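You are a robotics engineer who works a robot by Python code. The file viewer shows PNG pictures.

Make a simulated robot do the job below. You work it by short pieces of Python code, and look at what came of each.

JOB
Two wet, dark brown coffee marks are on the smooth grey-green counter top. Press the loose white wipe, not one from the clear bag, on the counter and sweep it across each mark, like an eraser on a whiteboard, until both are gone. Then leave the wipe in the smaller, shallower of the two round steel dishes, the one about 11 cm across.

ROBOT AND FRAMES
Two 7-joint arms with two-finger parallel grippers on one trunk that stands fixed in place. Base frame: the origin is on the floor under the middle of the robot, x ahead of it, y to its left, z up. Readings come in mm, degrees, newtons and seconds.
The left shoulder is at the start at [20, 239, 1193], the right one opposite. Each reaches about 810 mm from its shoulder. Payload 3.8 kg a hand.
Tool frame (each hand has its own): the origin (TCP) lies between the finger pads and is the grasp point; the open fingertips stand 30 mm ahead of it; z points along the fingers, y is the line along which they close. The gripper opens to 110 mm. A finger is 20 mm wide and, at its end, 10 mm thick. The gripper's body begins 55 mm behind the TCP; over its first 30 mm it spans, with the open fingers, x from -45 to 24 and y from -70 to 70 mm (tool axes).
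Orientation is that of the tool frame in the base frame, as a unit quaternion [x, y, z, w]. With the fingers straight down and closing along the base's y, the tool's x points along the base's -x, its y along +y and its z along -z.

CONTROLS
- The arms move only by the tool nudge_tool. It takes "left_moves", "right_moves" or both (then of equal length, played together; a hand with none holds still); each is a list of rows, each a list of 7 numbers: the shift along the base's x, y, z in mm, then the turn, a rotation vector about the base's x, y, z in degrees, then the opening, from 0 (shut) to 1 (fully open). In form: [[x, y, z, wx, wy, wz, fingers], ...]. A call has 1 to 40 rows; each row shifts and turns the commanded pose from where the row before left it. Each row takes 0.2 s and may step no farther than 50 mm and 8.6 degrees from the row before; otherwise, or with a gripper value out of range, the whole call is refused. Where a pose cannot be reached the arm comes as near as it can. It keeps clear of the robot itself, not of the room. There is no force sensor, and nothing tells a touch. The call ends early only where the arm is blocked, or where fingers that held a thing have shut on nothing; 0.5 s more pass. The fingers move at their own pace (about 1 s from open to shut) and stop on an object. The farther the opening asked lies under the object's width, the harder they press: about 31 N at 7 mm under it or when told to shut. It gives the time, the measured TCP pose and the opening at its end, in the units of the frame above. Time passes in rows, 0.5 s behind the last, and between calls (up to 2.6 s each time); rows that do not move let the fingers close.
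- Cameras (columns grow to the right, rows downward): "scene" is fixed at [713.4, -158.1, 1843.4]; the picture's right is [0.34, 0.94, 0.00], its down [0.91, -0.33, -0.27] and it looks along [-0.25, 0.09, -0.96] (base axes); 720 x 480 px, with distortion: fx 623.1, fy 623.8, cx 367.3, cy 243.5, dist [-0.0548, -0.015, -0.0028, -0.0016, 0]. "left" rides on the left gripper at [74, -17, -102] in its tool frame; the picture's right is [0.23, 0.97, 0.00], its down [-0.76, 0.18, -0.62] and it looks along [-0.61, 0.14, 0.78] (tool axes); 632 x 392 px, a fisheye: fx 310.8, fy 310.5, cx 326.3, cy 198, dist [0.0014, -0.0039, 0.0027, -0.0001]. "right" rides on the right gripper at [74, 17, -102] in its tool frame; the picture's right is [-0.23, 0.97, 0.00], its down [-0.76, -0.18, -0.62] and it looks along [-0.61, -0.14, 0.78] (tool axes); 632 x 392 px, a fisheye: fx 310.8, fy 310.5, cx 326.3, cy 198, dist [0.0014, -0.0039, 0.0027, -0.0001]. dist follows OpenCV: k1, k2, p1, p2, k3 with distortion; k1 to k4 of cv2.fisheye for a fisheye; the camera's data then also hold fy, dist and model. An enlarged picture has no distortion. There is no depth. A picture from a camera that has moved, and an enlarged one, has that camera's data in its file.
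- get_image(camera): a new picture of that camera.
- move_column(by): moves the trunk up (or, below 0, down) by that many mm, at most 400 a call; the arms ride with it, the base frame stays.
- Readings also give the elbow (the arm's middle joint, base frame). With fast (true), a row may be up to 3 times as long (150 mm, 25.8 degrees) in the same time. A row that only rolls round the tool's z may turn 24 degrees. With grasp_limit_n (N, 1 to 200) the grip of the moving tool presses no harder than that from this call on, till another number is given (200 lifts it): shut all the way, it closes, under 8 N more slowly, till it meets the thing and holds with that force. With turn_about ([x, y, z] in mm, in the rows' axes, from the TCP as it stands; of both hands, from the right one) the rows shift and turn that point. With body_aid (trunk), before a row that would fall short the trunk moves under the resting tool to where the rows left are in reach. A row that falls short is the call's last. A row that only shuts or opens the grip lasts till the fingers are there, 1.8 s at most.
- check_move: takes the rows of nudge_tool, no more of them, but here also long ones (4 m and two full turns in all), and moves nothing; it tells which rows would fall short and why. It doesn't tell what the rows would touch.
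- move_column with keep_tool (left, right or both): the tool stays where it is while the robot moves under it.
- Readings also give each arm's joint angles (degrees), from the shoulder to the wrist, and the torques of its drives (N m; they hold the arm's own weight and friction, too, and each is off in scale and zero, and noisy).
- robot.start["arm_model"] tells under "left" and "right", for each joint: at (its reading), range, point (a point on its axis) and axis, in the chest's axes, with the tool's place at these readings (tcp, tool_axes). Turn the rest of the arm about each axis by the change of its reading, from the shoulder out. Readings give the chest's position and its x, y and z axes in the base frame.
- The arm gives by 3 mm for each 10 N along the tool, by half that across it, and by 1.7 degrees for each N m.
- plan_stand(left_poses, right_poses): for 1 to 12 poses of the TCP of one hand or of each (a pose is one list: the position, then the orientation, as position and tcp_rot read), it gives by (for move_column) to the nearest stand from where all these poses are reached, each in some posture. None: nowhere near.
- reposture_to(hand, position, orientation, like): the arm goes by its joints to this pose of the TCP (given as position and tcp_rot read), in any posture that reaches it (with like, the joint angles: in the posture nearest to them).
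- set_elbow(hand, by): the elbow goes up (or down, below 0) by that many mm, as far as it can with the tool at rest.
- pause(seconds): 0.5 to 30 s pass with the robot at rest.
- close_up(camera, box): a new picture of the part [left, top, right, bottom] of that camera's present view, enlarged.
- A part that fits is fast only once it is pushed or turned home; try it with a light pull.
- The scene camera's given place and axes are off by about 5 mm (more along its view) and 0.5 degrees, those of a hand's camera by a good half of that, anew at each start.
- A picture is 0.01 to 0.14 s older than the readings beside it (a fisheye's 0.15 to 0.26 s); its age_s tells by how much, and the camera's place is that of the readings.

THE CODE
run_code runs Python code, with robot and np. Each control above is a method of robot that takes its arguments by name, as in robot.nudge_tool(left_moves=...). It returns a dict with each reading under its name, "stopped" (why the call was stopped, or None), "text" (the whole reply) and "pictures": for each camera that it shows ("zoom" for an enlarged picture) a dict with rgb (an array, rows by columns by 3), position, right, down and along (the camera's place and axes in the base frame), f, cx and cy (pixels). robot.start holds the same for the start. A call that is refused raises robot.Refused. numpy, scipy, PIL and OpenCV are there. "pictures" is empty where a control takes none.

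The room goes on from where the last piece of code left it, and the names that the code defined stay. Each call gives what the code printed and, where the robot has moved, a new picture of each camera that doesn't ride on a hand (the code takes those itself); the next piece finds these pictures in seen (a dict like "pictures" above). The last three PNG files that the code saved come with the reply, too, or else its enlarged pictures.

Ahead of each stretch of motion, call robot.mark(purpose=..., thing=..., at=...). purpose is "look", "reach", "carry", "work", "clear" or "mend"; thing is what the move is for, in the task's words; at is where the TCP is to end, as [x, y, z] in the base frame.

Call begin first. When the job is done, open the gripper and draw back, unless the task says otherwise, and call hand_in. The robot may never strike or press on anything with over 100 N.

Request:
begin()

```text
The code runs in /workdir/runs/start0.
time: 0.0
left_position: [416.8, 65.6, 1191.1]
left_tcp_rot: [0.0, 1.0, 0.0, 0.0]
left_opening: 110.1
left_joint angles: [107.6, 21.7, -79.4, 92.3, -72.3, 105.9, -105.4]
left_joint torques: [19.88, 1.34, 4.46, -2.08, 0.04, -0.02, 0.04]
left_elbow: [316.1, 328.4, 1292.2]
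right_position: [376.5, -335.6, 1213.6]
right_tcp_rot: [0.0, 1.0, 0.0, 0.0]
right_opening: 110.3
right_joint angles: [114.4, 62.7, -82.0, 104.8, -70.1, 115.2, -132.6]
right_joint torques: [10.41, -3.58, 4.83, -0.12, 0.19, 0.17, -0.1]
right_elbow: [176.2, -512.7, 1266.5]
trunk travel left (down, up): [-289.0, 281.0]
chest position: [-0.9, 0.3, 1193.3]
chest axes: [[1.0, 0.0, 0.0], [0.0, 1.0, 0.0], [0.0, 0.0, 1.0]]
at 0 s; pictures: scene
```

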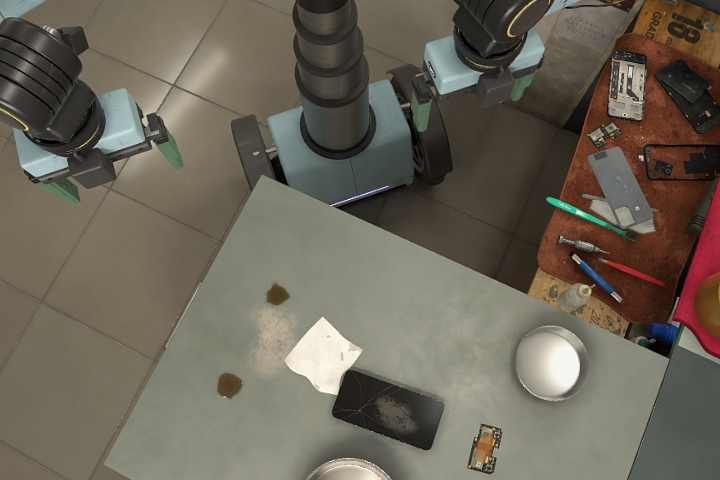

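```python
from PIL import Image
import cv2
print(robot.start.keys())
print(robot.start['arm_model'])
p=robot.start['pictures']['scene']
print({k:v for k,v in p.items() if k!='rgb'})
for c in ['left','right']:
    r=robot.get_image(camera=c)
    q=r['pictures'][c]
    print({k:v for k,v in q.items() if k!='rgb'})
    Image.fromarray(q['rgb']).resize((1264,784),Image.LANCZOS).save(c+'.png')
    globals()['p0_'+c]=q
r=robot.close_up(camera='scene',box=[200,260,440,420])
z=r['pictures']['zoom']; print({k:v for k,v in z.items() if k!='rgb'}, z['rgb'].shape)
Image.fromarray(z['rgb']).save('z.png')
z0=z
```

```text
dict_keys(['stopped', 'text', 'time', 'left_position', 'left_tcp_rot', 'left_opening', 'left_joint angles', 'left_joint torques', 'left_elbow', 'right_position', 'right_tcp_rot', 'right_opening', 'right_joint angles', 'right_joint torques', 'right_elbow', 'trunk travel left (down, up)', 'chest position', 'chest axes', 'pictures', 'arm_model'])
{'left': {'at': [107.59, 21.72, -79.41, 92.27, -72.33, 105.88, -105.39], 'range': [[-66.0, 170.0], [-23.0, 147.0], [-147.0, 147.0], [2.0, 144.0], [-164.0, 164.0], [-115.0, 115.0], [-172.0, 172.0]], 'point': [[20.0, 169.8, 0.0], [20.0, 238.8, 0.0], [105.7, 274.6, 27.2], [314.1, 331.1, 99.0], [365.0, 252.7, 133.7], [416.8, 65.0, 189.0], [416.8, 65.0, 134.0]], 'axis': [[0.0, -1.0, 0.0], [-0.3023, 0.0, 0.9532], [-0.8856, -0.37, -0.2808], [0.3619, -0.1707, -0.9165], [-0.2558, 0.9272, -0.2737], [0.964, 0.266, 0.0], [0.0, 0.0001, 1.0]], 'slides': [False, False, False, False, False, False, False], 'tcp': [416.8, 65.0, -1.0], 'tool_axes': [[-1.0, -0.0005, 0.0], [-0.0005, 1.0, -0.0001], [0.0, -0.0001, -1.0]]}, 'right': {'at': [114.35, 62.67, -81.98, 104.8, -70.09, 115.16, -132.58], 'range': [[-66.0, 170.0], [-23.0, 147.0], [-147.0, 147.0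], [2.0, 144.0], [-164.0, 164.0], [-115.0, 115.0], [-172.0, 172.0]], 'point': [[20.0, -169.8, 0.0], [20.0, -238.8, 0.0], [60.5, -324.7, 18.3], [176.8, -511.8, 75.5], [252.7, -470.3, 125.1], [376.7, -335.4, 211.2], [376.7, -335.4, 156.2]], 'axis': [[0.0, -1.0, 0.0], [0.4124, 0.0, -0.911], [0.4182, -0.8884, 0.1893], [-0.5212, -0.064, 0.851], [0.6124, 0.6665, 0.4252], [-0.7364, 0.6766, 0.0], [0.0, 0.0, -1.0]], 'slides': [False, False, False, False, False, False, False], 'tcp': [376.7, -335.4, 21.2], 'tool_axes': [[-1.0, 0.0, 0.0], [0.0, 1.0, 0.0], [0.0, 0.0, -1.0]]}}
{'position': array([ 713.4, -158.1, 1843.4]), 'right': array([0.3399, 0.9405, 0.    ]), 'down': array([ 0.9067, -0.3277, -0.2657]), 'along': array([-0.2499,  0.0903, -0.9641]), 'f': 623.1, 'cx': 367.3, 'cy': 243.5, 'fy': 623.8, 'dist': array([-0.0548, -0.015 , -0.0028, -0.0016,  0.    ]), 'model': 'radial', 'age_s': 0.046}
{'position': array([ 343.3,   47.8, 1294.6]), 'right': array([-2.275e-01,  9.737e-01, -1.000e-04]), 'down': array([0.7611, 0.178 , 0.6237]), 'along': array([ 0.6073,  0.1418, -0.7817]), 'f': 310.8, 'cx': 326.3, 'cy': 198.0, 'fy': 310.5, 'dist': array([ 0.0014, -0.0039,  0.0027, -0.0001]), 'model': 'fisheye', 'age_s': 0.193}
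{'position': array([ 302.8, -317.9, 1317. ]), 'right': array([0.2259, 0.9741, 0.0017]), 'down': array([ 0.7623, -0.1779,  0.6223]), 'along': array([ 0.6065, -0.1393, -0.7827]), 'f': 310.8, 'cx': 326.3, 'cy': 198.0, 'fy': 310.5, 'dist': array([ 0.0014, -0.0039,  0.0027, -0.0001]), 'model': 'fisheye', 'age_s': 0.23}
{'position': array([ 713.4, -158.1, 1843.4]), 'right': array([0.3399, 0.9405, 0.    ]), 'down': array([ 0.9067, -0.3277, -0.2657]), 'along': array([-0.2499,  0.0903, -0.9641]), 'f': 1853.1, 'cx': 501.9, 'cy': -48.6, 'age_s': 0.046} (482, 720, 3)
at 0 s; pictures: left.png, right.png, z.png
```

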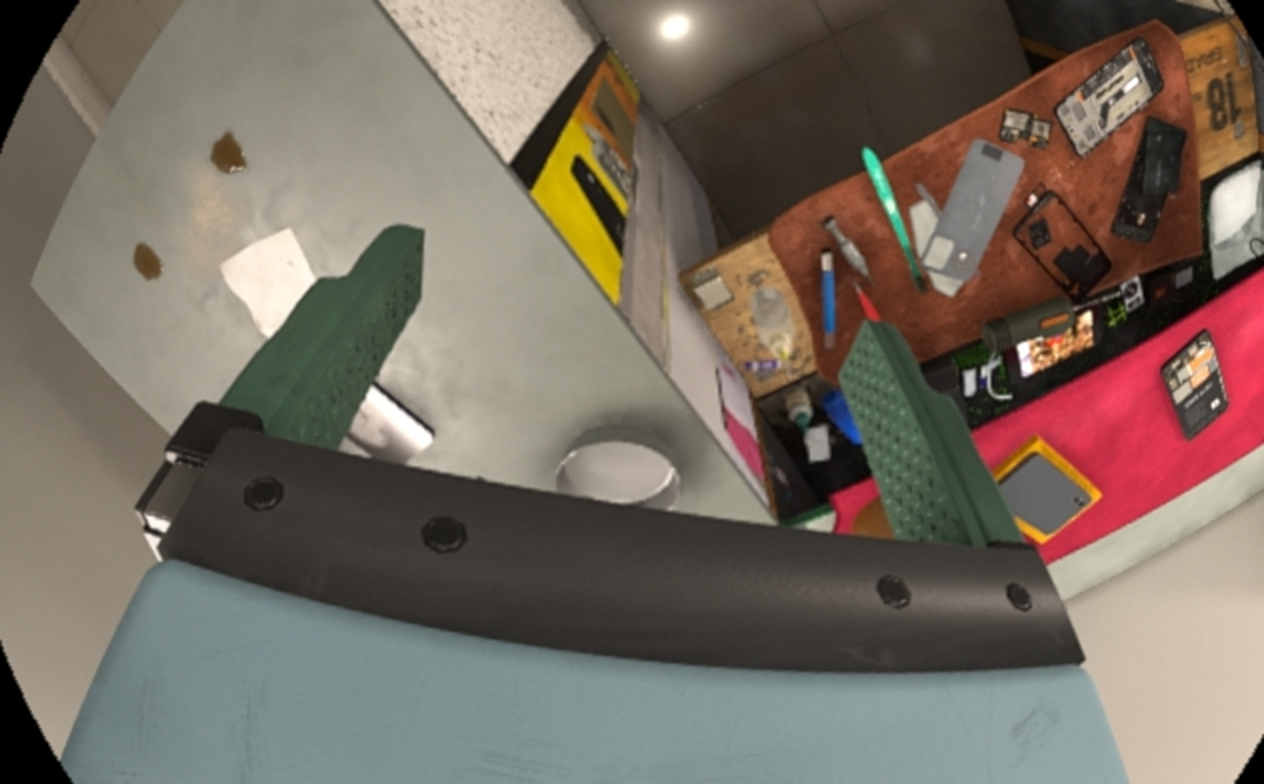

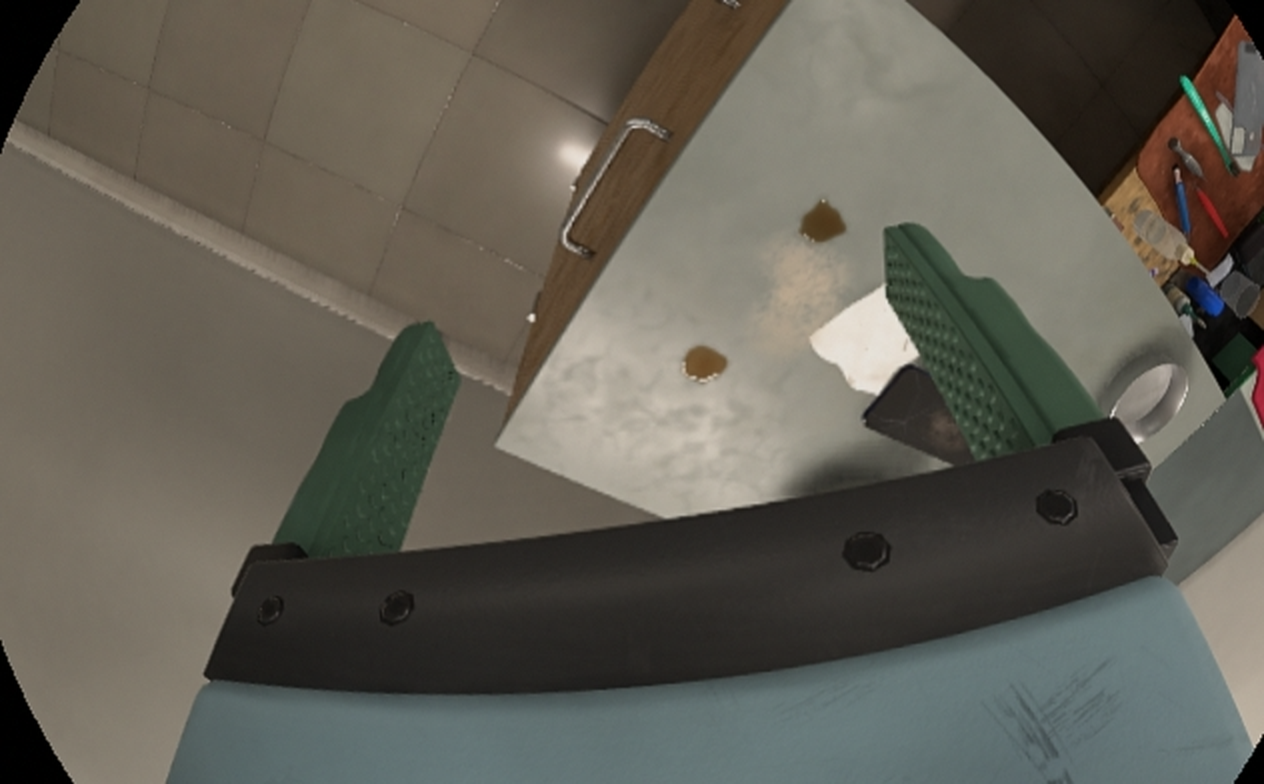

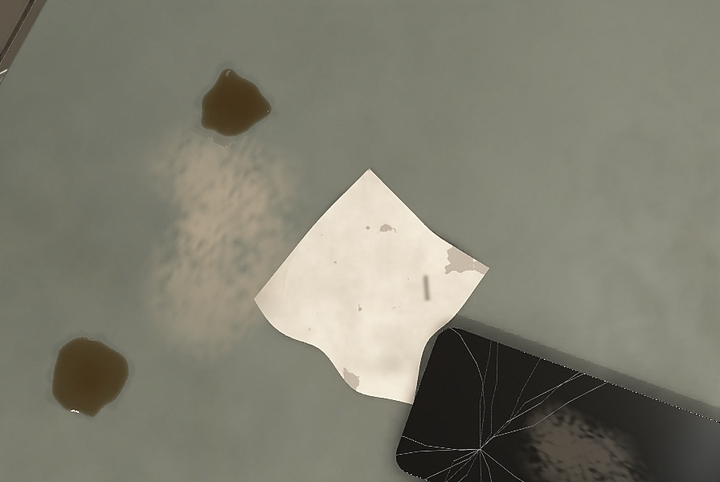

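```python
def ray(p,u,v):
    fy=p.get('fy',p['f'])
    K=np.array([[p['f'],0,p['cx']],[0,fy,p['cy']],[0,0,1.]])
    m=p.get('model')
    pt=np.array([[[u,v]]],float)
    if m=='fisheye':
        x=(u-p['cx'])/p['f']; y=(v-p['cy'])/fy
        td=np.hypot(x,y); th=td; k=p['dist']
        for i in range(20): th=td/(1+k[0]*th**2+k[1]*th**4+k[2]*th**6+k[3]*th**8)
        s=np.sin(th)/max(td,1e-9)
        d=x*s*p['right']+y*s*p['down']+np.cos(th)*p['along']
    else:
        if m=='radial': x,y=cv2.undistortPoints(pt,K,p['dist'])[0,0]
        else: x=(u-p['cx'])/p['f']; y=(v-p['cy'])/fy
        d=x*p['right']+y*p['down']+p['along']
    return np.array(p['position'],float),d/np.linalg.norm(d)
def onz(p,u,v,z):
    o,d=ray(p,u,v); return o+d*(z-o[2])/d[2]
def tri(*obs):
    A=np.zeros((3,3));b=np.zeros(3);R=[ray(*o) for o in obs]
    for o,d in R:
        M=np.eye(3)-np.outer(d,d);A+=M;b+=M@o
    X=np.linalg.solve(A,b)
    return X.round(1),[round(float(np.linalg.norm(np.cross(X-o,d))),1) for o,d in R]
def proj(p,X):
    d=np.array(X,float)-p['position']; c=np.array([d@p['right'],d@p['down'],d@p['along']])
    fy=p.get('fy',p['f']);m=p.get('model')
    if m=='fisheye':
        r=np.hypot(c[0],c[1]);th=np.arctan2(r,c[2]);k=p['dist']
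        td=th*(1+k[0]*th**2+k[1]*th**4+k[2]*th**6+k[3]*th**8)
        return np.array([p['cx']+p['f']*td*c[0]/r,p['cy']+fy*td*c[1]/r])
    K=np.array([[p['f'],0,p['cx']],[0,fy,p['cy']],[0,0,1.]])
    return cv2.projectPoints(c[None],np.zeros(3),np.zeros(3),K,p['dist'] if m else np.zeros(5))[0][0,0]
S0=robot.start['pictures']['scene']
h=lambda a,b:(a/2-.25,b/2-.25)
print('m1',tri((z0,235,103),(p0_left,*h(228,153)),(p0_right,*h(822,222))))
print('m2',tri((z0,90,375),(p0_left,*h(147,262)),(p0_right,*h(704,363))))
print('wl',tri((z0,254,299),(p0_left,*h(220,267)),(p0_right,*h(810,340))))
print('wt',tri((z0,369,169),(p0_left,*h(290,228))))
print('corner',tri((S0,105,464),(p0_left,*h(31,285)),(p0_right,*h(496,445))))
def zoom(cam,box,name):
    r=robot.close_up(camera=cam,box=box); z=r['pictures']['zoom']
    im=Image.fromarray(z['rgb']); im.save(name+'.png'); return z
z1=zoom('scene',[264,313,388,400],'a')
z2=zoom('right',[390,125,490,215],'b')
z3=zoom('left',[95,100,185,180],'c')
```

```text
m1 (array([ 496. , -232.8,  902.3]), [6.6, 4.4, 3.0])
m2 (array([ 602.1, -341.2,  901.8]), [5.7, 3.8, 2.8])
wl (array([ 595.4, -252.6,  904.5]), [5.0, 3.4, 2.0])
wt (array([ 552.4, -176.6,  907.3]), [4.9, 4.9])
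corner (array([ 650.7, -546. ,  900.8]), [4.6, 2.5, 3.0])
at 0 s; pictures: a.png, b.png, c.png
```

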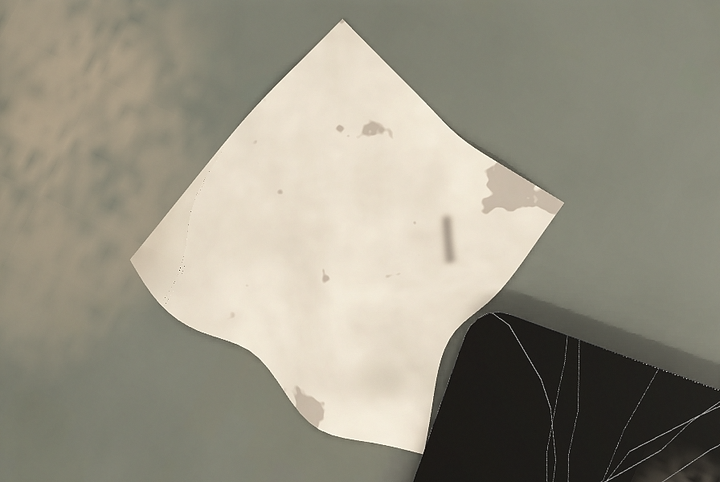

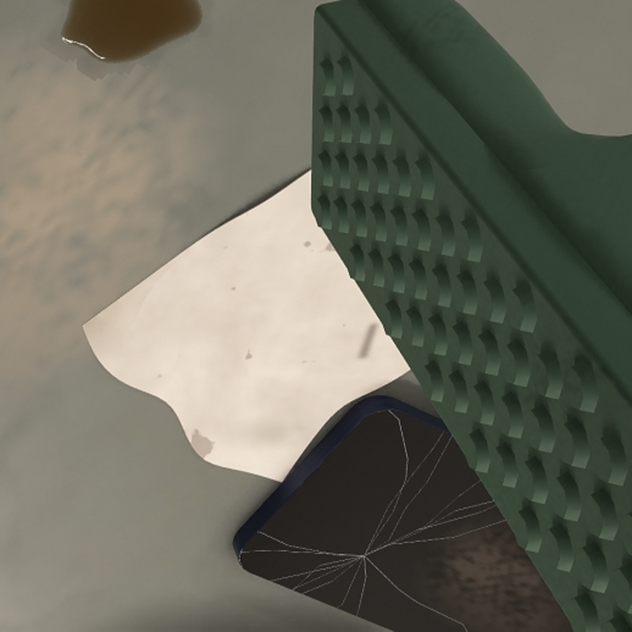

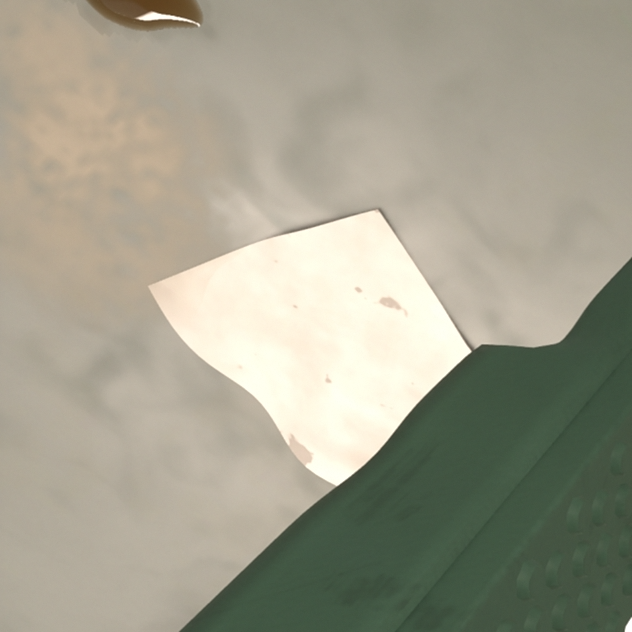

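```python
F={'L':[(130,260),(83,325),(149,287)],'T':[(343,19),None,(378,209)],'B':[(424,454),(281,482),None],
'a':[(340,128),(307,244),(358,290)],'c':[(280,192),(234,288),(295,306)],'d':[(325,276),(249,355),(328,379)],
'e':[(232,315),(160,376),(241,367)],'f':[(255,142),(226,247),(276,261)],'g':[(310,407),(203,443),(300,449)],
'dt':[(447,217),(373,326),None],'db':[(450,261),(363,357),None]}
for k,v in F.items():
    o=[(p,*q) for p,q in zip([z1,z2,z3],v) if q]
    print(k,tri(*o), 'S+R',tri((z1,*v[0]),(z2,*v[1])) if v[1] else None,'R+L',tri((z2,*v[1]),(z3,*v[2])) if v[1] and v[2] else None)
print('crack',tri((z0,481,450),(z2,363,556)))
z4=zoom('scene',[480,310,630,410],'a')
z5=zoom('right',[530,155,620,245],'b')
z6=zoom('left',[260,190,360,280],'c')
```

```text
L (array([ 595. , -252.5,  903.1]), [5.0, 1.9, 3.7]) S+R (array([ 597.1, -250.9,  896.6]), [2.2, 2.2]) R+L (array([ 592.2, -254.4,  905.9]), [0.7, 0.7])
T (array([ 552.4, -176.2,  907.4]), [4.8, 4.8]) S+R None R+L None
B (array([ 673.2, -192.1,  897. ]), [2.1, 2.1]) S+R (array([ 673.2, -192.1,  897. ]), [2.1, 2.1]) R+L None
a (array([ 580.6, -187.9,  904.6]), [5.5, 1.8, 4.3]) S+R (array([ 582.9, -185.2,  897.5]), [2.1, 2.1]) R+L (array([ 577.4, -190.4,  908. ]), [0.6, 0.6])
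c (array([ 591.3, -208.7,  904. ]), [5.3, 1.7, 4.3]) S+R (array([ 593.7, -206.2,  897.2]), [2.0, 2.0]) R+L (array([ 587.9, -210.8,  907.5]), [0.5, 0.5])
d (array([ 616.9, -204.4,  903.4]), [5.3, 1.5, 4.2]) S+R (array([ 619.5, -202. ,  897.2]), [2.1, 2.1]) R+L (array([ 613.3, -206.5,  906.9]), [0.4, 0.4])
e (array([ 618.4, -231.1,  903.7]), [5.0, 1.5, 3.9]) S+R (array([ 620.7, -229.1,  897.8]), [2.1, 2.1]) R+L (array([ 615.1, -232.9,  906.8]), [0.4, 0.4])
f (array([ 576.3, -210.8,  904.6]), [5.3, 1.8, 4.1]) S+R (array([ 578.5, -208.4,  897.6]), [2.1, 2.1]) R+L (array([ 573.1, -212.9,  907.9]), [0.5, 0.5])
g (array([ 648.1, -219.2,  903.1]), [5.3, 1.2, 4.5]) S+R (array([ 651. , -216.8,  897.2]), [1.9, 1.9]) R+L (array([ 643.5, -220.9,  907.3]), [0.2, 0.2])
dt (array([ 616. , -165.5,  898.5]), [2.2, 2.2]) S+R (array([ 616. , -165.5,  898.5]), [2.2, 2.2]) R+L None
db (array([ 627.3, -168.3,  898.3]), [1.9, 1.9]) S+R (array([ 627.3, -168.3,  898.3]), [1.9, 1.9]) R+L None
crack (array([ 705.2, -167.6,  904.5]), [2.0, 2.0])
at 0 s; pictures: a.png, b.png, c.png
```

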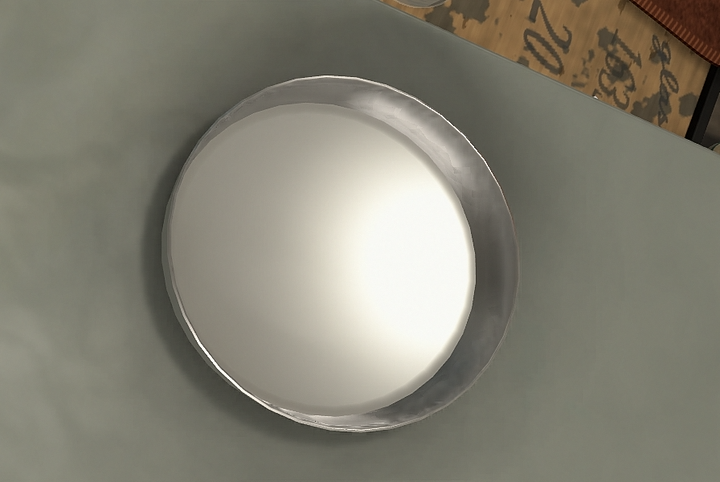

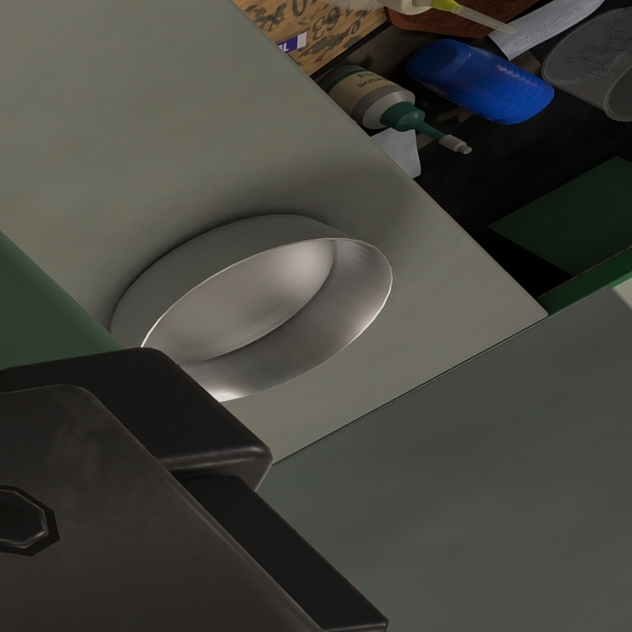

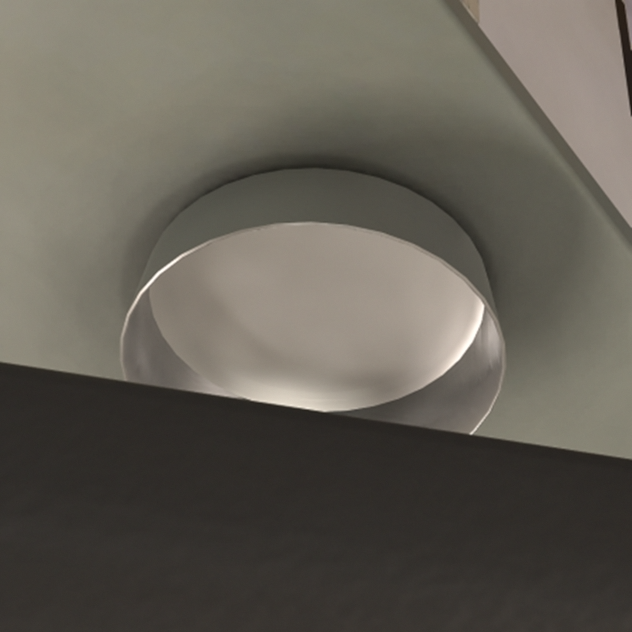

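```python
from scipy.optimize import least_squares
from scipy.spatial.transform import Rotation as Rot
def circ(P):
    P=np.array(P)[:,:2];A=np.c_[2*P,np.ones(len(P))];s=np.linalg.lstsq(A,(P**2).sum(1),rcond=None)[0]
    r=np.sqrt(s[2]+s[0]**2+s[1]**2);return s[:2].round(1),round(2*r,1),(np.linalg.norm(P-s[:2],axis=1)-r).std().round(2)
for zz in [920,925,930,935]:
    print(zz,'S',circ([onz(z4,*q,zz) for q in [(163,250),(330,76),(520,262),(352,431),(466,139),(214,368)]]),
      'L',circ([onz(z6,*q,zz) for q in [(121,357),(313,222),(505,357),(470,434),(165,268),(463,272)]]),
      'R',circ([onz(z5,*q,zz) for q in [(143,343),(220,401),(393,277),(332,238),(230,267),(320,366)]]))
print('bottom L',circ([onz(z6,*q,902) for q in [(313,168),(170,223),(460,223),(230,183),(400,183)]]))
for zz in [930,950,970]: print('big',circ([onz(S0,*q,zz) for q in [(307,479),(350,458),(392,479),(325,464),(375,464)]]))
for n,q in dict(c1=(262,175),c2=(105,464),c3=(669,358),c4=(630,479),ph1=(349,368),ph2=(445,399),ph3=(431,451),ph4=(331,417),pcb=(485,448)).items(): print(n,onz(S0,*q,902).round())
for n,q in dict(L=(130,260),T=(343,19),R=(564,203),B=(424,454)).items(): print(n,onz(z1,*q,902).round())
im=z0['rgb'].astype(int)
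m=((im[...,0]-im[...,2])>40)&(im[...,0]<120)
n,lab,st,cen=cv2.connectedComponentsWithStats(m.astype(np.uint8))
marks=[]
for i in range(1,n):
    if st[i,4]>500:
        c=cv2.findContours((lab==i).astype(np.uint8),cv2.RETR_EXTERNAL,cv2.CHAIN_APPROX_NONE)[0][0][:,0]
        P=np.array([onz(z0,*q,902) for q in c]);marks.append(P);print(P.mean(0).round(),P.min(0).round(),P.max(0).round())
def ortho(p,x0,x1,y0,y1,z,s):
    xs=np.arange(x1,x0,-1/s);ys=np.arange(y1,y0,-1/s)
    X,Y=np.meshgrid(xs,ys,indexing='ij');D=np.stack([X,Y,np.full_like(X,z)],-1)-p['position']
    c=np.stack([D@p['right'],D@p['down'],D@p['along']],-1);fy=p.get('fy',p['f']);m=p.get('model')
    if m=='fisheye':
        r=np.hypot(c[...,0],c[...,1]);th=np.arctan2(r,c[...,2]);k=p['dist'];td=th*(1+k[0]*th**2+k[1]*th**4+k[2]*th**6+k[3]*th**8);x=td*c[...,0]/r;y=td*c[...,1]/r
    else:
        x=c[...,0]/c[...,2];y=c[...,1]/c[...,2]
        if m:
            k=p['dist'];r2=x*x+y*y;g=1+k[0]*r2+k[1]*r2**2
            x,y=x*g+2*k[2]*x*y+k[3]*(r2+2*x*x),y*g+k[2]*(r2+2*y*y)+2*k[3]*x*y
    return cv2.remap(p['rgb'],(p['cx']+p['f']*x).astype('f4'),(p['cy']+fy*y).astype('f4'),cv2.INTER_CUBIC)
Image.fromarray(ortho(S0,250,900,-600,400,902,1.1)).save('o.png')
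```

```text
920 S (array([738. , 122.3]), np.float64(110.5), np.float64(0.45)) L (array([741.9, 109.5]), np.float64(109.8), np.float64(0.32)) R (array([744.4, 126.8]), np.float64(110.9), np.float64(0.57))
925 S (array([737.9, 120.7]), np.float64(109.9), np.float64(0.45)) L (array([736.6, 108.7]), np.float64(108.3), np.float64(0.31)) R (array([738.8, 121.2]), np.float64(109.5), np.float64(0.56))
930 S (array([737.7, 119.2]), np.float64(109.3), np.float64(0.45)) L (array([731.3, 107.8]), np.float64(106.8), np.float64(0.31)) R (array([733.3, 115.6]), np.float64(108.1), np.float64(0.56))
935 S (array([737.6, 117.7]), np.float64(108.7), np.float64(0.45)) L (array([726., 107.]), np.float64(105.4), np.float64(0.31)) R (array([727.7, 110. ]), np.float64(106.7), np.float64(0.55))
bottom L (array([734.3, 108.6]), np.float64(101.4), np.float64(0.17))
big (array([ 832.2, -227. ]), np.float64(151.3), np.float64(0.21))
big (array([ 829.6, -225.5]), np.float64(148.0), np.float64(0.2))
big (array([ 827., -224.]), np.float64(144.7), np.float64(0.2))
c1 [ 304. -191.  902.]
c2 [ 653. -541.  902.]
c3 [795. 300. 902.]
c4 [933. 168. 902.]
ph1 [ 641. -161.  902.]
ph2 [732. -43. 902.]
ph3 [794. -89. 902.]
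ph4 [ 699. -209.  902.]
pcb [817. -14. 902.]
L [ 597. -248.  902.]
T [ 555. -173.  902.]
R [ 623. -132.  902.]
B [ 673. -190.  902.]
[ 499. -228.  902.] [ 486. -238.  902.] [ 510. -215.  902.]
[ 606. -337.  902.] [ 597. -344.  902.] [ 614. -329.  902.]
at 0 s; pictures: o.png
```

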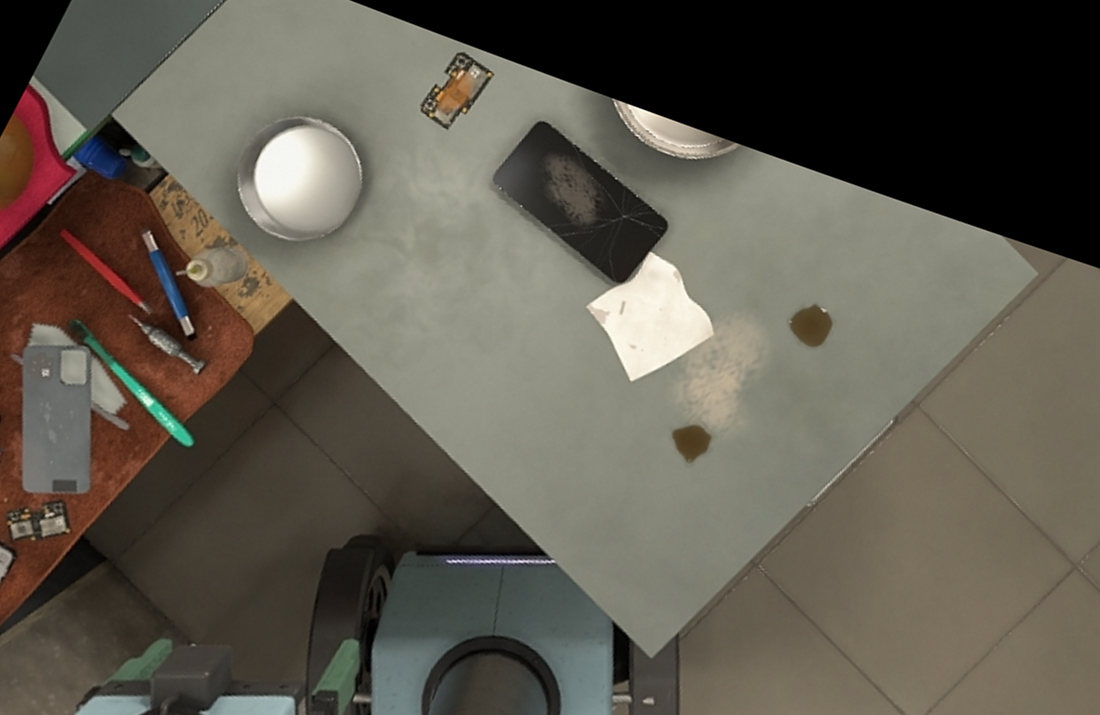

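```python
AM=robot.start['arm_model']['right']
def fk(q,AM=AM):
    P=np.array(AM['point'],float);A=np.array(AM['axis'],float);t=np.array(AM['tcp'],float);T=np.array(AM['tool_axes'],float)
    for i in range(7):
        R=Rot.from_rotvec(A[i]/np.linalg.norm(A[i])*np.radians(q[i]-AM['at'][i]));o=P[i].copy()
        if i<6: P[i+1:]=R.apply(P[i+1:]-o)+o;A[i+1:]=R.apply(A[i+1:])
        t=R.apply(t-o)+o;T=R.apply(T)
    return P,A,t,T
for e in [2,10,20,30,40]:
    q=list(AM['at']);q[3]=e;P,A,t,T=fk(q);print(e,np.linalg.norm(P[5]-P[1]))
R0=Rot.from_quat([0,1,0,0])
def ori(yaw=0,tilt=0,az=0):
    a=np.radians(az)
    return Rot.from_rotvec(np.radians(tilt)*np.array([np.sin(a),-np.cos(a),0]))*Rot.from_euler('z',yaw,degrees=True)*R0
cur=np.array(robot.start['right_position']);curR=R0
def chk(poses):
    p=cur;R=curR;rows=[]
    for q,Q in poses:
        rows.append([*(np.array(q)-p),*(Q*R.inv()).as_rotvec(degrees=True),0.5]);p=np.array(q);R=Q
    return robot.check_move(right_moves=[[float(a) for a in r] for r in rows])['text']
print(chk([((606,-190,931),ori(20)),((498,-231,931),ori(20)),((604,-340,931),ori(20)),((620,-300,931),ori(20)),((612,-380,931),ori(20)),((630,-380,931),ori(20))]))
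for tl in [45,50,55,60]:
    Q=ori(26,tl,26);tip=np.array([728,110,942]);print(tl,chk([(tip-Q.apply([0,0,30]),Q)]))
z7=zoom('right',[420,90,560,240],'a')
z8=zoom('scene',[0,70,210,210],'b')
z9=zoom('scene',[390,10,570,140],'c')
```

```text
2 621.0236302251637
10 622.8837514427094
20 620.9484691553671
30 614.294873133641
40 602.9738482186741
right hand would fall short: row 3, 4, 5, 6 (row 3: joint 7 at its end (1 is at the shoulder); short by 53.0 mm and 0.0 degrees; no clear posture reaches the last pose from here; it does with the tool turned by [10.0, -28.0, 0.0] degrees about the base axes; with body_aid the robot looks for a place from which the rows are in reach)
45 right hand would fall short: row 1 (row 1: joint 7 at its end (1 is at the shoulder); short by 24.0 mm and 2.0 degrees; no clear posture reaches the last pose from here; with body_aid the robot looks for a place from which the rows are in reach)
50 right hand would fall short: row 1 (row 1: the arm is stretched; short by 10.0 mm and 1.0 degrees; the last pose is in reach with the trunk moved by -50.0 mm; with body_aid the robot looks for a place from which the rows are in reach)
55 every row is in reach
60 every row is in reach
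at 0 s; pictures: scene, a.png, b.png, c.png
```

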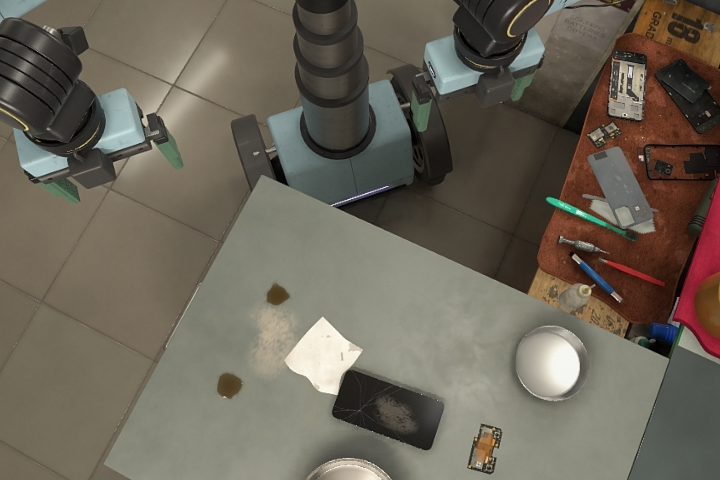

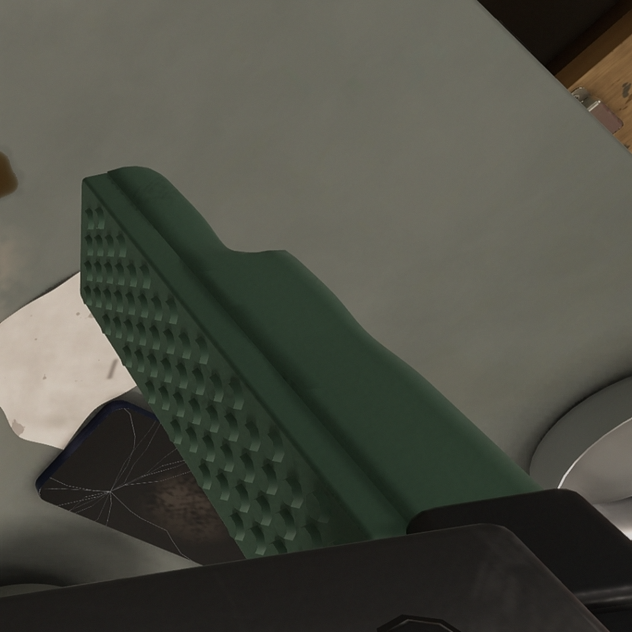

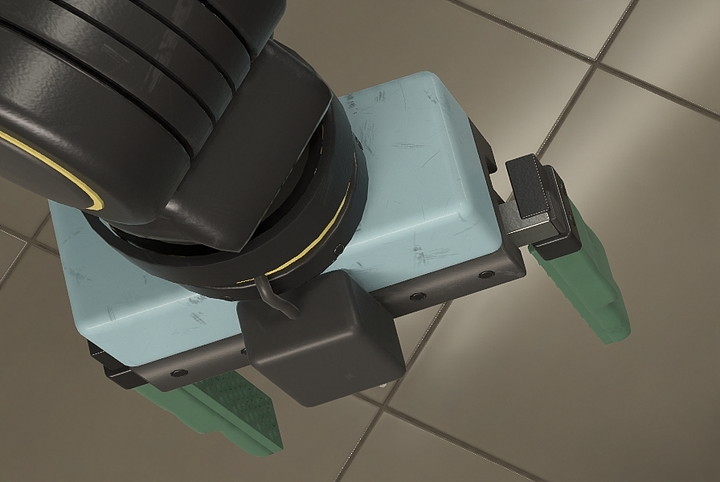

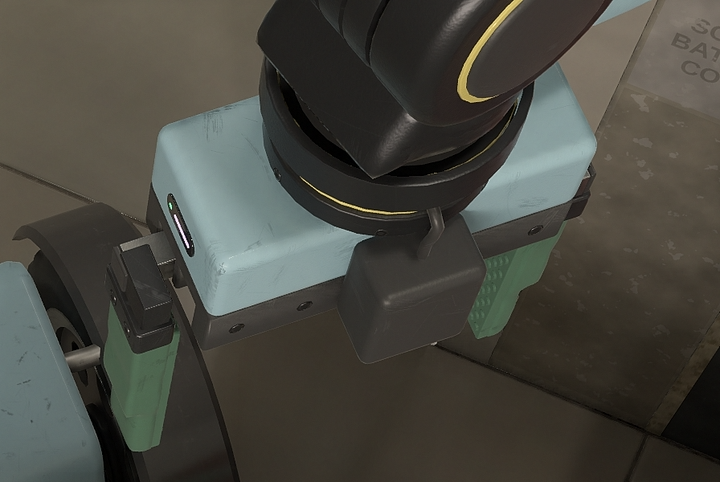

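```python
from scipy.spatial.transform import Slerp
print(chk([((607,-192,1000),ori(-58)),((607,-192,931),ori(-58)),((460,-251,931),ori(-58)),((604,-340,931),ori(-20)),((625,-300,931),ori(-20)),((612,-380,931),ori(-20))]))
cur=np.array([376.6,-335.5,1213.8]);curR=R0;curg=1.0
def seg(p0,Q0,g0,p1,Q1,g1,n,via=None,ease=True):
    out=[];rv=(Q1*Q0.inv()).as_rotvec();p0=np.array(p0,float);p1=np.array(p1,float)
    for i in range(1,n+1):
        t=i/n;s=0.5*t+0.5*(3*t*t-2*t**3) if ease else t
        C=[p0]+[np.array(v,float) for v in (via or [])]+[p1]
        while len(C)>1: C=[a+(b-a)*s for a,b in zip(C[:-1],C[1:])]
        out.append((C[0],Rot.from_rotvec(rv*s)*Q0,g0+(g1-g0)*s))
    return out
def rows_of(path):
    p=cur;R=curR;rows=[]
    for q,Q,g in path:
        rows.append([float(a) for a in (*(np.array(q)-p),*(Q*R.inv()).as_rotvec(degrees=True),min(1,max(0,g)))]);p=np.array(q,float);R=Q
    return rows
def play(path,**kw):
    global cur,curR,curg,last
    r=robot.nudge_tool(right_moves=rows_of(path),**kw);last=r
    cur,curR,curg=np.array(path[-1][0],float),path[-1][1],path[-1][2]
    print('stopped',r['stopped'],'t',r['time'],'cmd',cur.round(1),'meas',r['right_position'],'d',(np.array(r['right_position'])-cur).round(1),'dR',(Rot.from_quat(r['right_tcp_rot'])*curR.inv()).as_rotvec(degrees=True).round(2),'open',r['right_opening'])
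    print(' q',r['right_joint angles'],'tau',r['right_joint torques'],'elbow',r['right_elbow'],'chest',r['chest position'])
    return r
def pic(cam,name):
    q=robot.get_image(camera=cam)['pictures'][cam];Image.fromarray(q['rgb']).resize((1264,784),Image.LANCZOS).save(name+'.png');return q
path=seg(cur,curR,curg,(606,-193,990),ori(-58),0.38,12,via=[(570,-215,1120)])
print(robot.check_move(right_moves=rows_of(path))['text'])
print(np.linalg.norm(np.array(rows_of(path))[:,:3],axis=1).round())
robot.mark(purpose='reach',thing='loose white wipe',at=[606,-193,931])
play(path)
h1=pic('right','a')
```

```text
every row is in reach
every row is in reach
[25. 32. 37. 39. 39. 38. 35. 32. 28. 24. 19. 14.]
stopped None t 2.9 cmd [ 606. -193.  990.] meas [605.6, -193.7, 989.9] d [-0.4 -0.7 -0.1] dR [0.06 0.1  0.26] open 42.2
 q [93.6, 19.0, -102.2, 49.8, -80.1, 83.8, -92.2] tau [18.72, 0.27, 3.86, 0.52, 0.11, 0.05, -0.06] elbow [335.2, -312.7, 1207.2] chest [-1.0, 0.2, 1193.8]
at 3 s; pictures: scene, a.png
```

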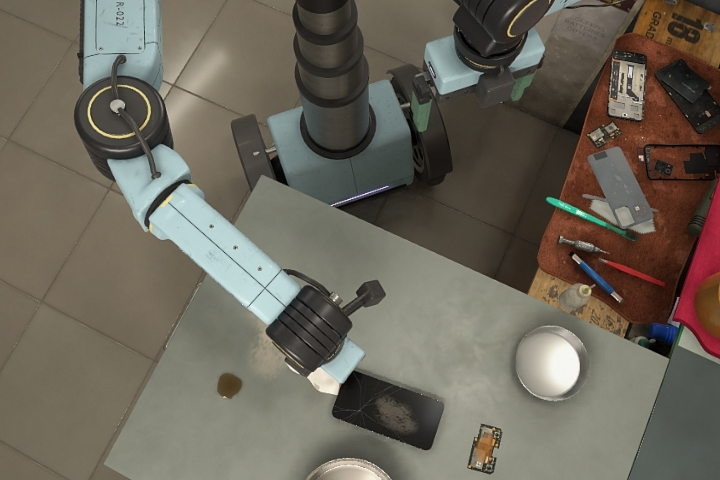

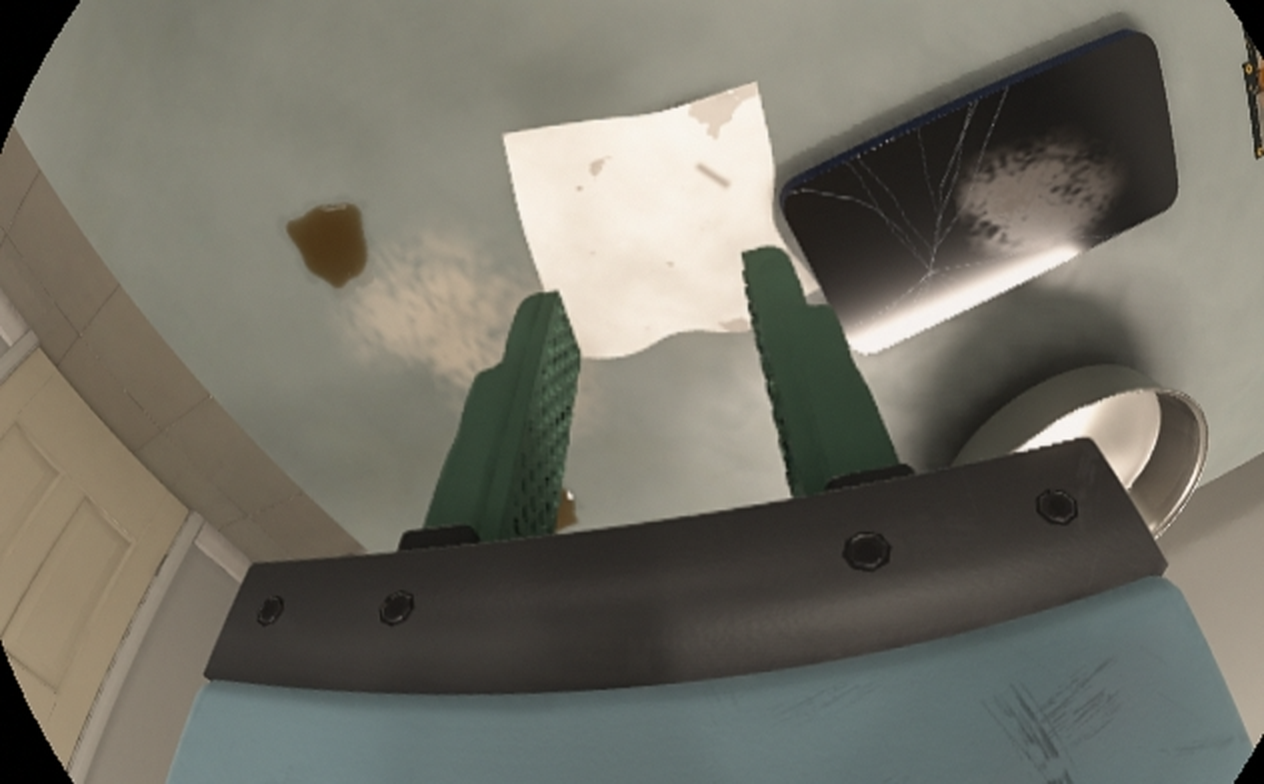

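```python
z10=zoom('right',[240,25,420,195],'a')
z11=zoom('right',[125,85,205,160],'b')
z12=zoom('left',[80,70,220,200],'c')
```

```text
at 3 s; pictures: a.png, b.png, c.png
```

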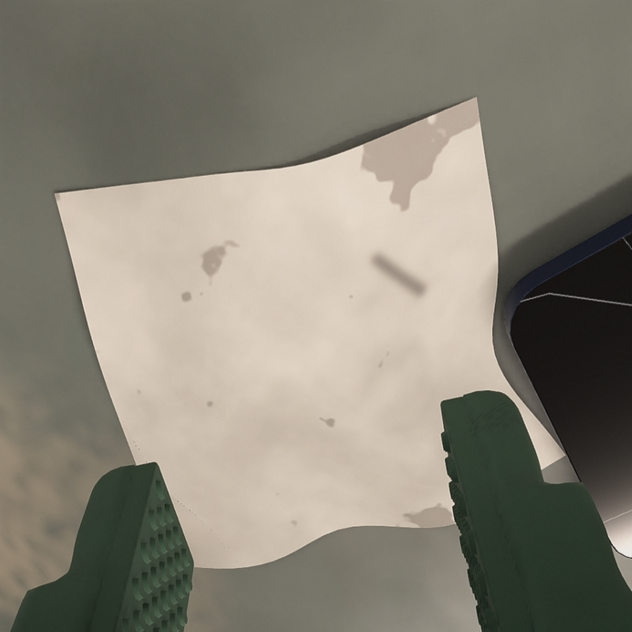

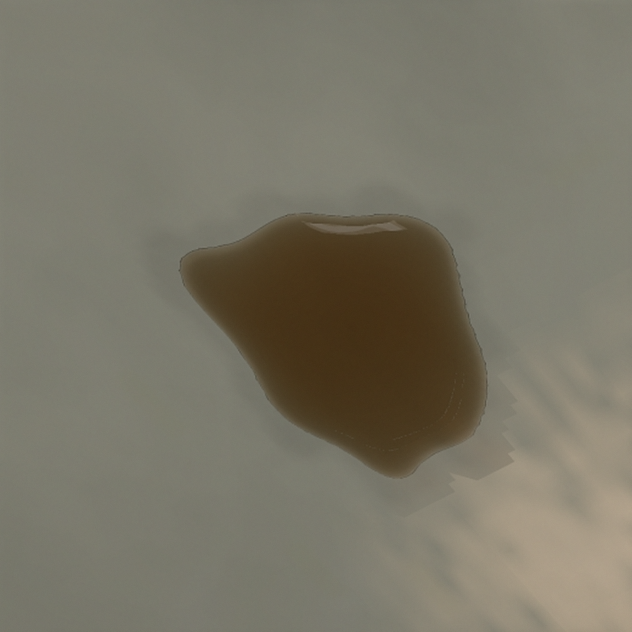

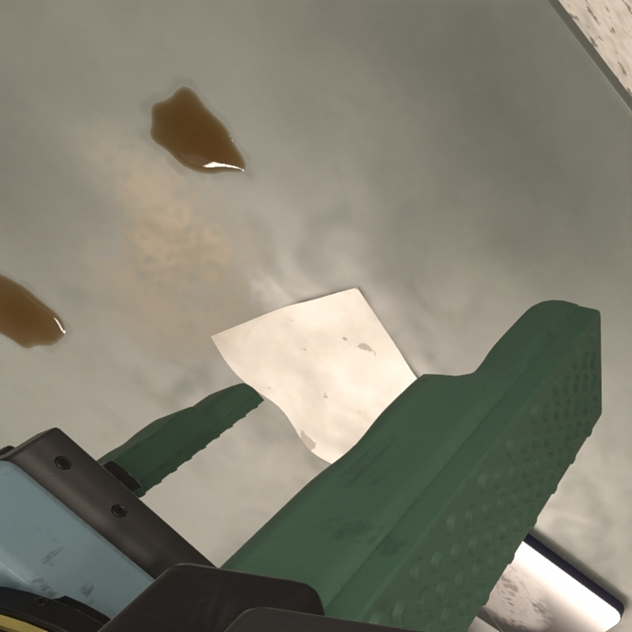

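```python
OBS=[]
for k,v in F.items():
    for c,p,q in zip('SRL',[z1,z2,z3],v):
        if q: OBS.append((k,c,p,q))
for k,q in dict(T=(54,192),R=(477,97),a=(186,296),c=(210,404),d=(330,422),e=(294,522),f=(139,392),dt=(376,259),db=(424,291)).items(): OBS.append((k,'R',z10,q))
OBS+=[('R','S',z1,(564,203)),('crack','S',z0,(481,450)),('crack','R',z2,(363,556)),('crack','R',h1,h(931,272)),
('m1','S',z0,(234,105)),('m1','L',p0_left,h(228,153)),('m1','R',p0_right,h(822,222)),('m1','R',z11,(357,326)),
('m2','S',z0,(90,375)),('m2','L',p0_left,h(147,262)),('m2','R',p0_right,h(704,363)),
('c2','S',S0,(105,464)),('c2','L',p0_left,h(31,285)),('c2','R',p0_right,h(496,445)),
('c3','S',S0,(669,358)),('c3','R',z5,(548,314))]
def adj(p,e):
    B=np.array([p['right'],p['down'],p['along']]);q=dict(p)
    q['position']=p['position']+e[:3]@B;R=Rot.from_rotvec(np.radians(e[3:])@B)
    q['right'],q['down'],q['along']=R.apply(B);return q
names=sorted({o[0] for o in OBS})
X0=np.array([tri(*[(o[2],*o[3]) for o in OBS if o[0]==n])[0] for n in names])
def res(x):
    E=dict(zip('SRL',x[:18].reshape(3,6)));X=dict(zip(names,x[18:].reshape(-1,3)));r=[]
    for k,c,p,q in OBS: r+=list((proj(adj(p,E[c]),X[k])-q)/max(0.7,p['f']*(0.003 if k[0]=='m' else 0.0012)))
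    r+=list(E['S']/[4,4,7,.4,.4,.4])+list(E['R']/[2,2,3,.25,.25,.25])+list(E['L']/[2,2,3,.25,.25,.25])
    return np.array(r)
s=least_squares(res,np.r_[np.zeros(18),X0.ravel()]);E=dict(zip('SRL',s.x[:18].reshape(3,6)))
sd=np.sqrt(np.diag(np.linalg.inv(s.jac.T@s.jac)))
print(s.cost,{k:v.round(2) for k,v in E.items()})
for n,X,d in zip(names,s.x[18:].reshape(-1,3),sd[18:].reshape(-1,3)): print(n,X.round(1),d.round(1))
o=ortho(adj(h1,E['R']),460,740,-300,-60,901,3)
def px(P): return (int((-60-P[1])*3),int((740-P[0])*3))
for sg in(1,-1):
    pts=[np.array([606,-193,901])+curR.apply([a,sg*b,0]) for a,b in[(-10,21),(10,21),(10,31),(-10,31)]]
    cv2.polylines(o,[np.array([px(P) for P in pts])],True,(255,0,0))
Image.fromarray(o).save('o.png')
```

```text
7.037285721656032 {'S': array([-2.51, -0.51,  3.36,  0.06, -0.41, -0.1 ]), 'R': array([-0.23,  0.87,  0.33,  0.12, -0.14, -0.18]), 'L': array([ 1.95, -0.53, -0.39, -0.04,  0.01,  0.22])}
B [ 667.8 -197.3  902.1] [1.4 1.3 2.9]
L [ 593.2 -255.3  901.9] [1.  1.1 2.4]
R [ 617.9 -140.1  903.1] [1.2 1.3 4.4]
T [ 550.2 -180.2  902.8] [1.1 1.2 2.5]
a [ 578.5 -190.7  903.6] [1.  1.2 2.4]
c [ 589.2 -211.5  903.2] [1.  1.1 2.4]
c2 [ 649.3 -549.7  899.2] [1.4 1.8 3.2]
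c3 [788.4 291.7 899.1] [2.9 3.5 4.5]
crack [ 698.5 -173.6  909.9] [1.2 1.2 2.7]
d [ 615.  -207.3  902.5] [0.9 1.1 2.5]
db [ 622.5 -174.1  904. ] [1.  1.2 2.6]
dt [ 611.3 -171.4  904.2] [1.  1.2 2.6]
e [ 615.9 -233.7  903. ] [0.9 1.1 2.4]
f [ 574.2 -213.6  903.6] [1.  1.1 2.4]
g [ 645.4 -221.8  902.8] [1.1 1.2 2.5]
m1 [ 494.5 -235.8  898.9] [1.2 1.4 2.5]
m2 [ 600.3 -344.5  900.4] [1.9 1.7 3.4]
at 3 s; pictures: o.png
```

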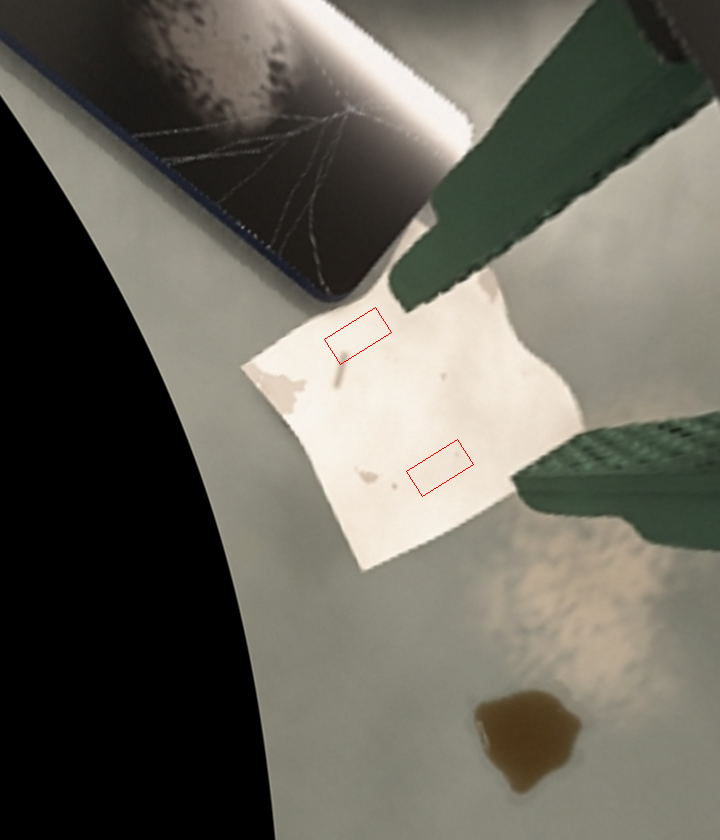

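```python
robot.mark(purpose='reach',thing='loose white wipe',at=[603,-195.5,930.5])
g=0.36
path=[(np.array(p),curR,g) for p in [(605,-194,977),(603.7,-195,959),(603,-195.5,945),(603,-195.5,937),(603,-195.5,933),(603,-195.5,930.5)]]
play(path)
h2=pic('right','a')
z13=zoom('right',[200,60,460,270],'b')
z14=zoom('left',[95,100,185,180],'c')
```

```text
stopped None t 4.4 cmd [ 603.  -195.5  930.5] meas [604.4, -194.0, 931.6] d [1.4 1.5 1.1] dR [0.16 0.04 0.1 ] open 38.8
 q [88.1, 18.6, -103.1, 48.5, -82.0, 78.5, -92.8] tau [18.23, -0.05, 3.61, 0.45, 0.15, 0.19, -0.12] elbow [333.9, -313.1, 1174.9] chest [-0.9, 0.4, 1193.8]
at 4 s; pictures: scene, a.png, b.png, c.png
```

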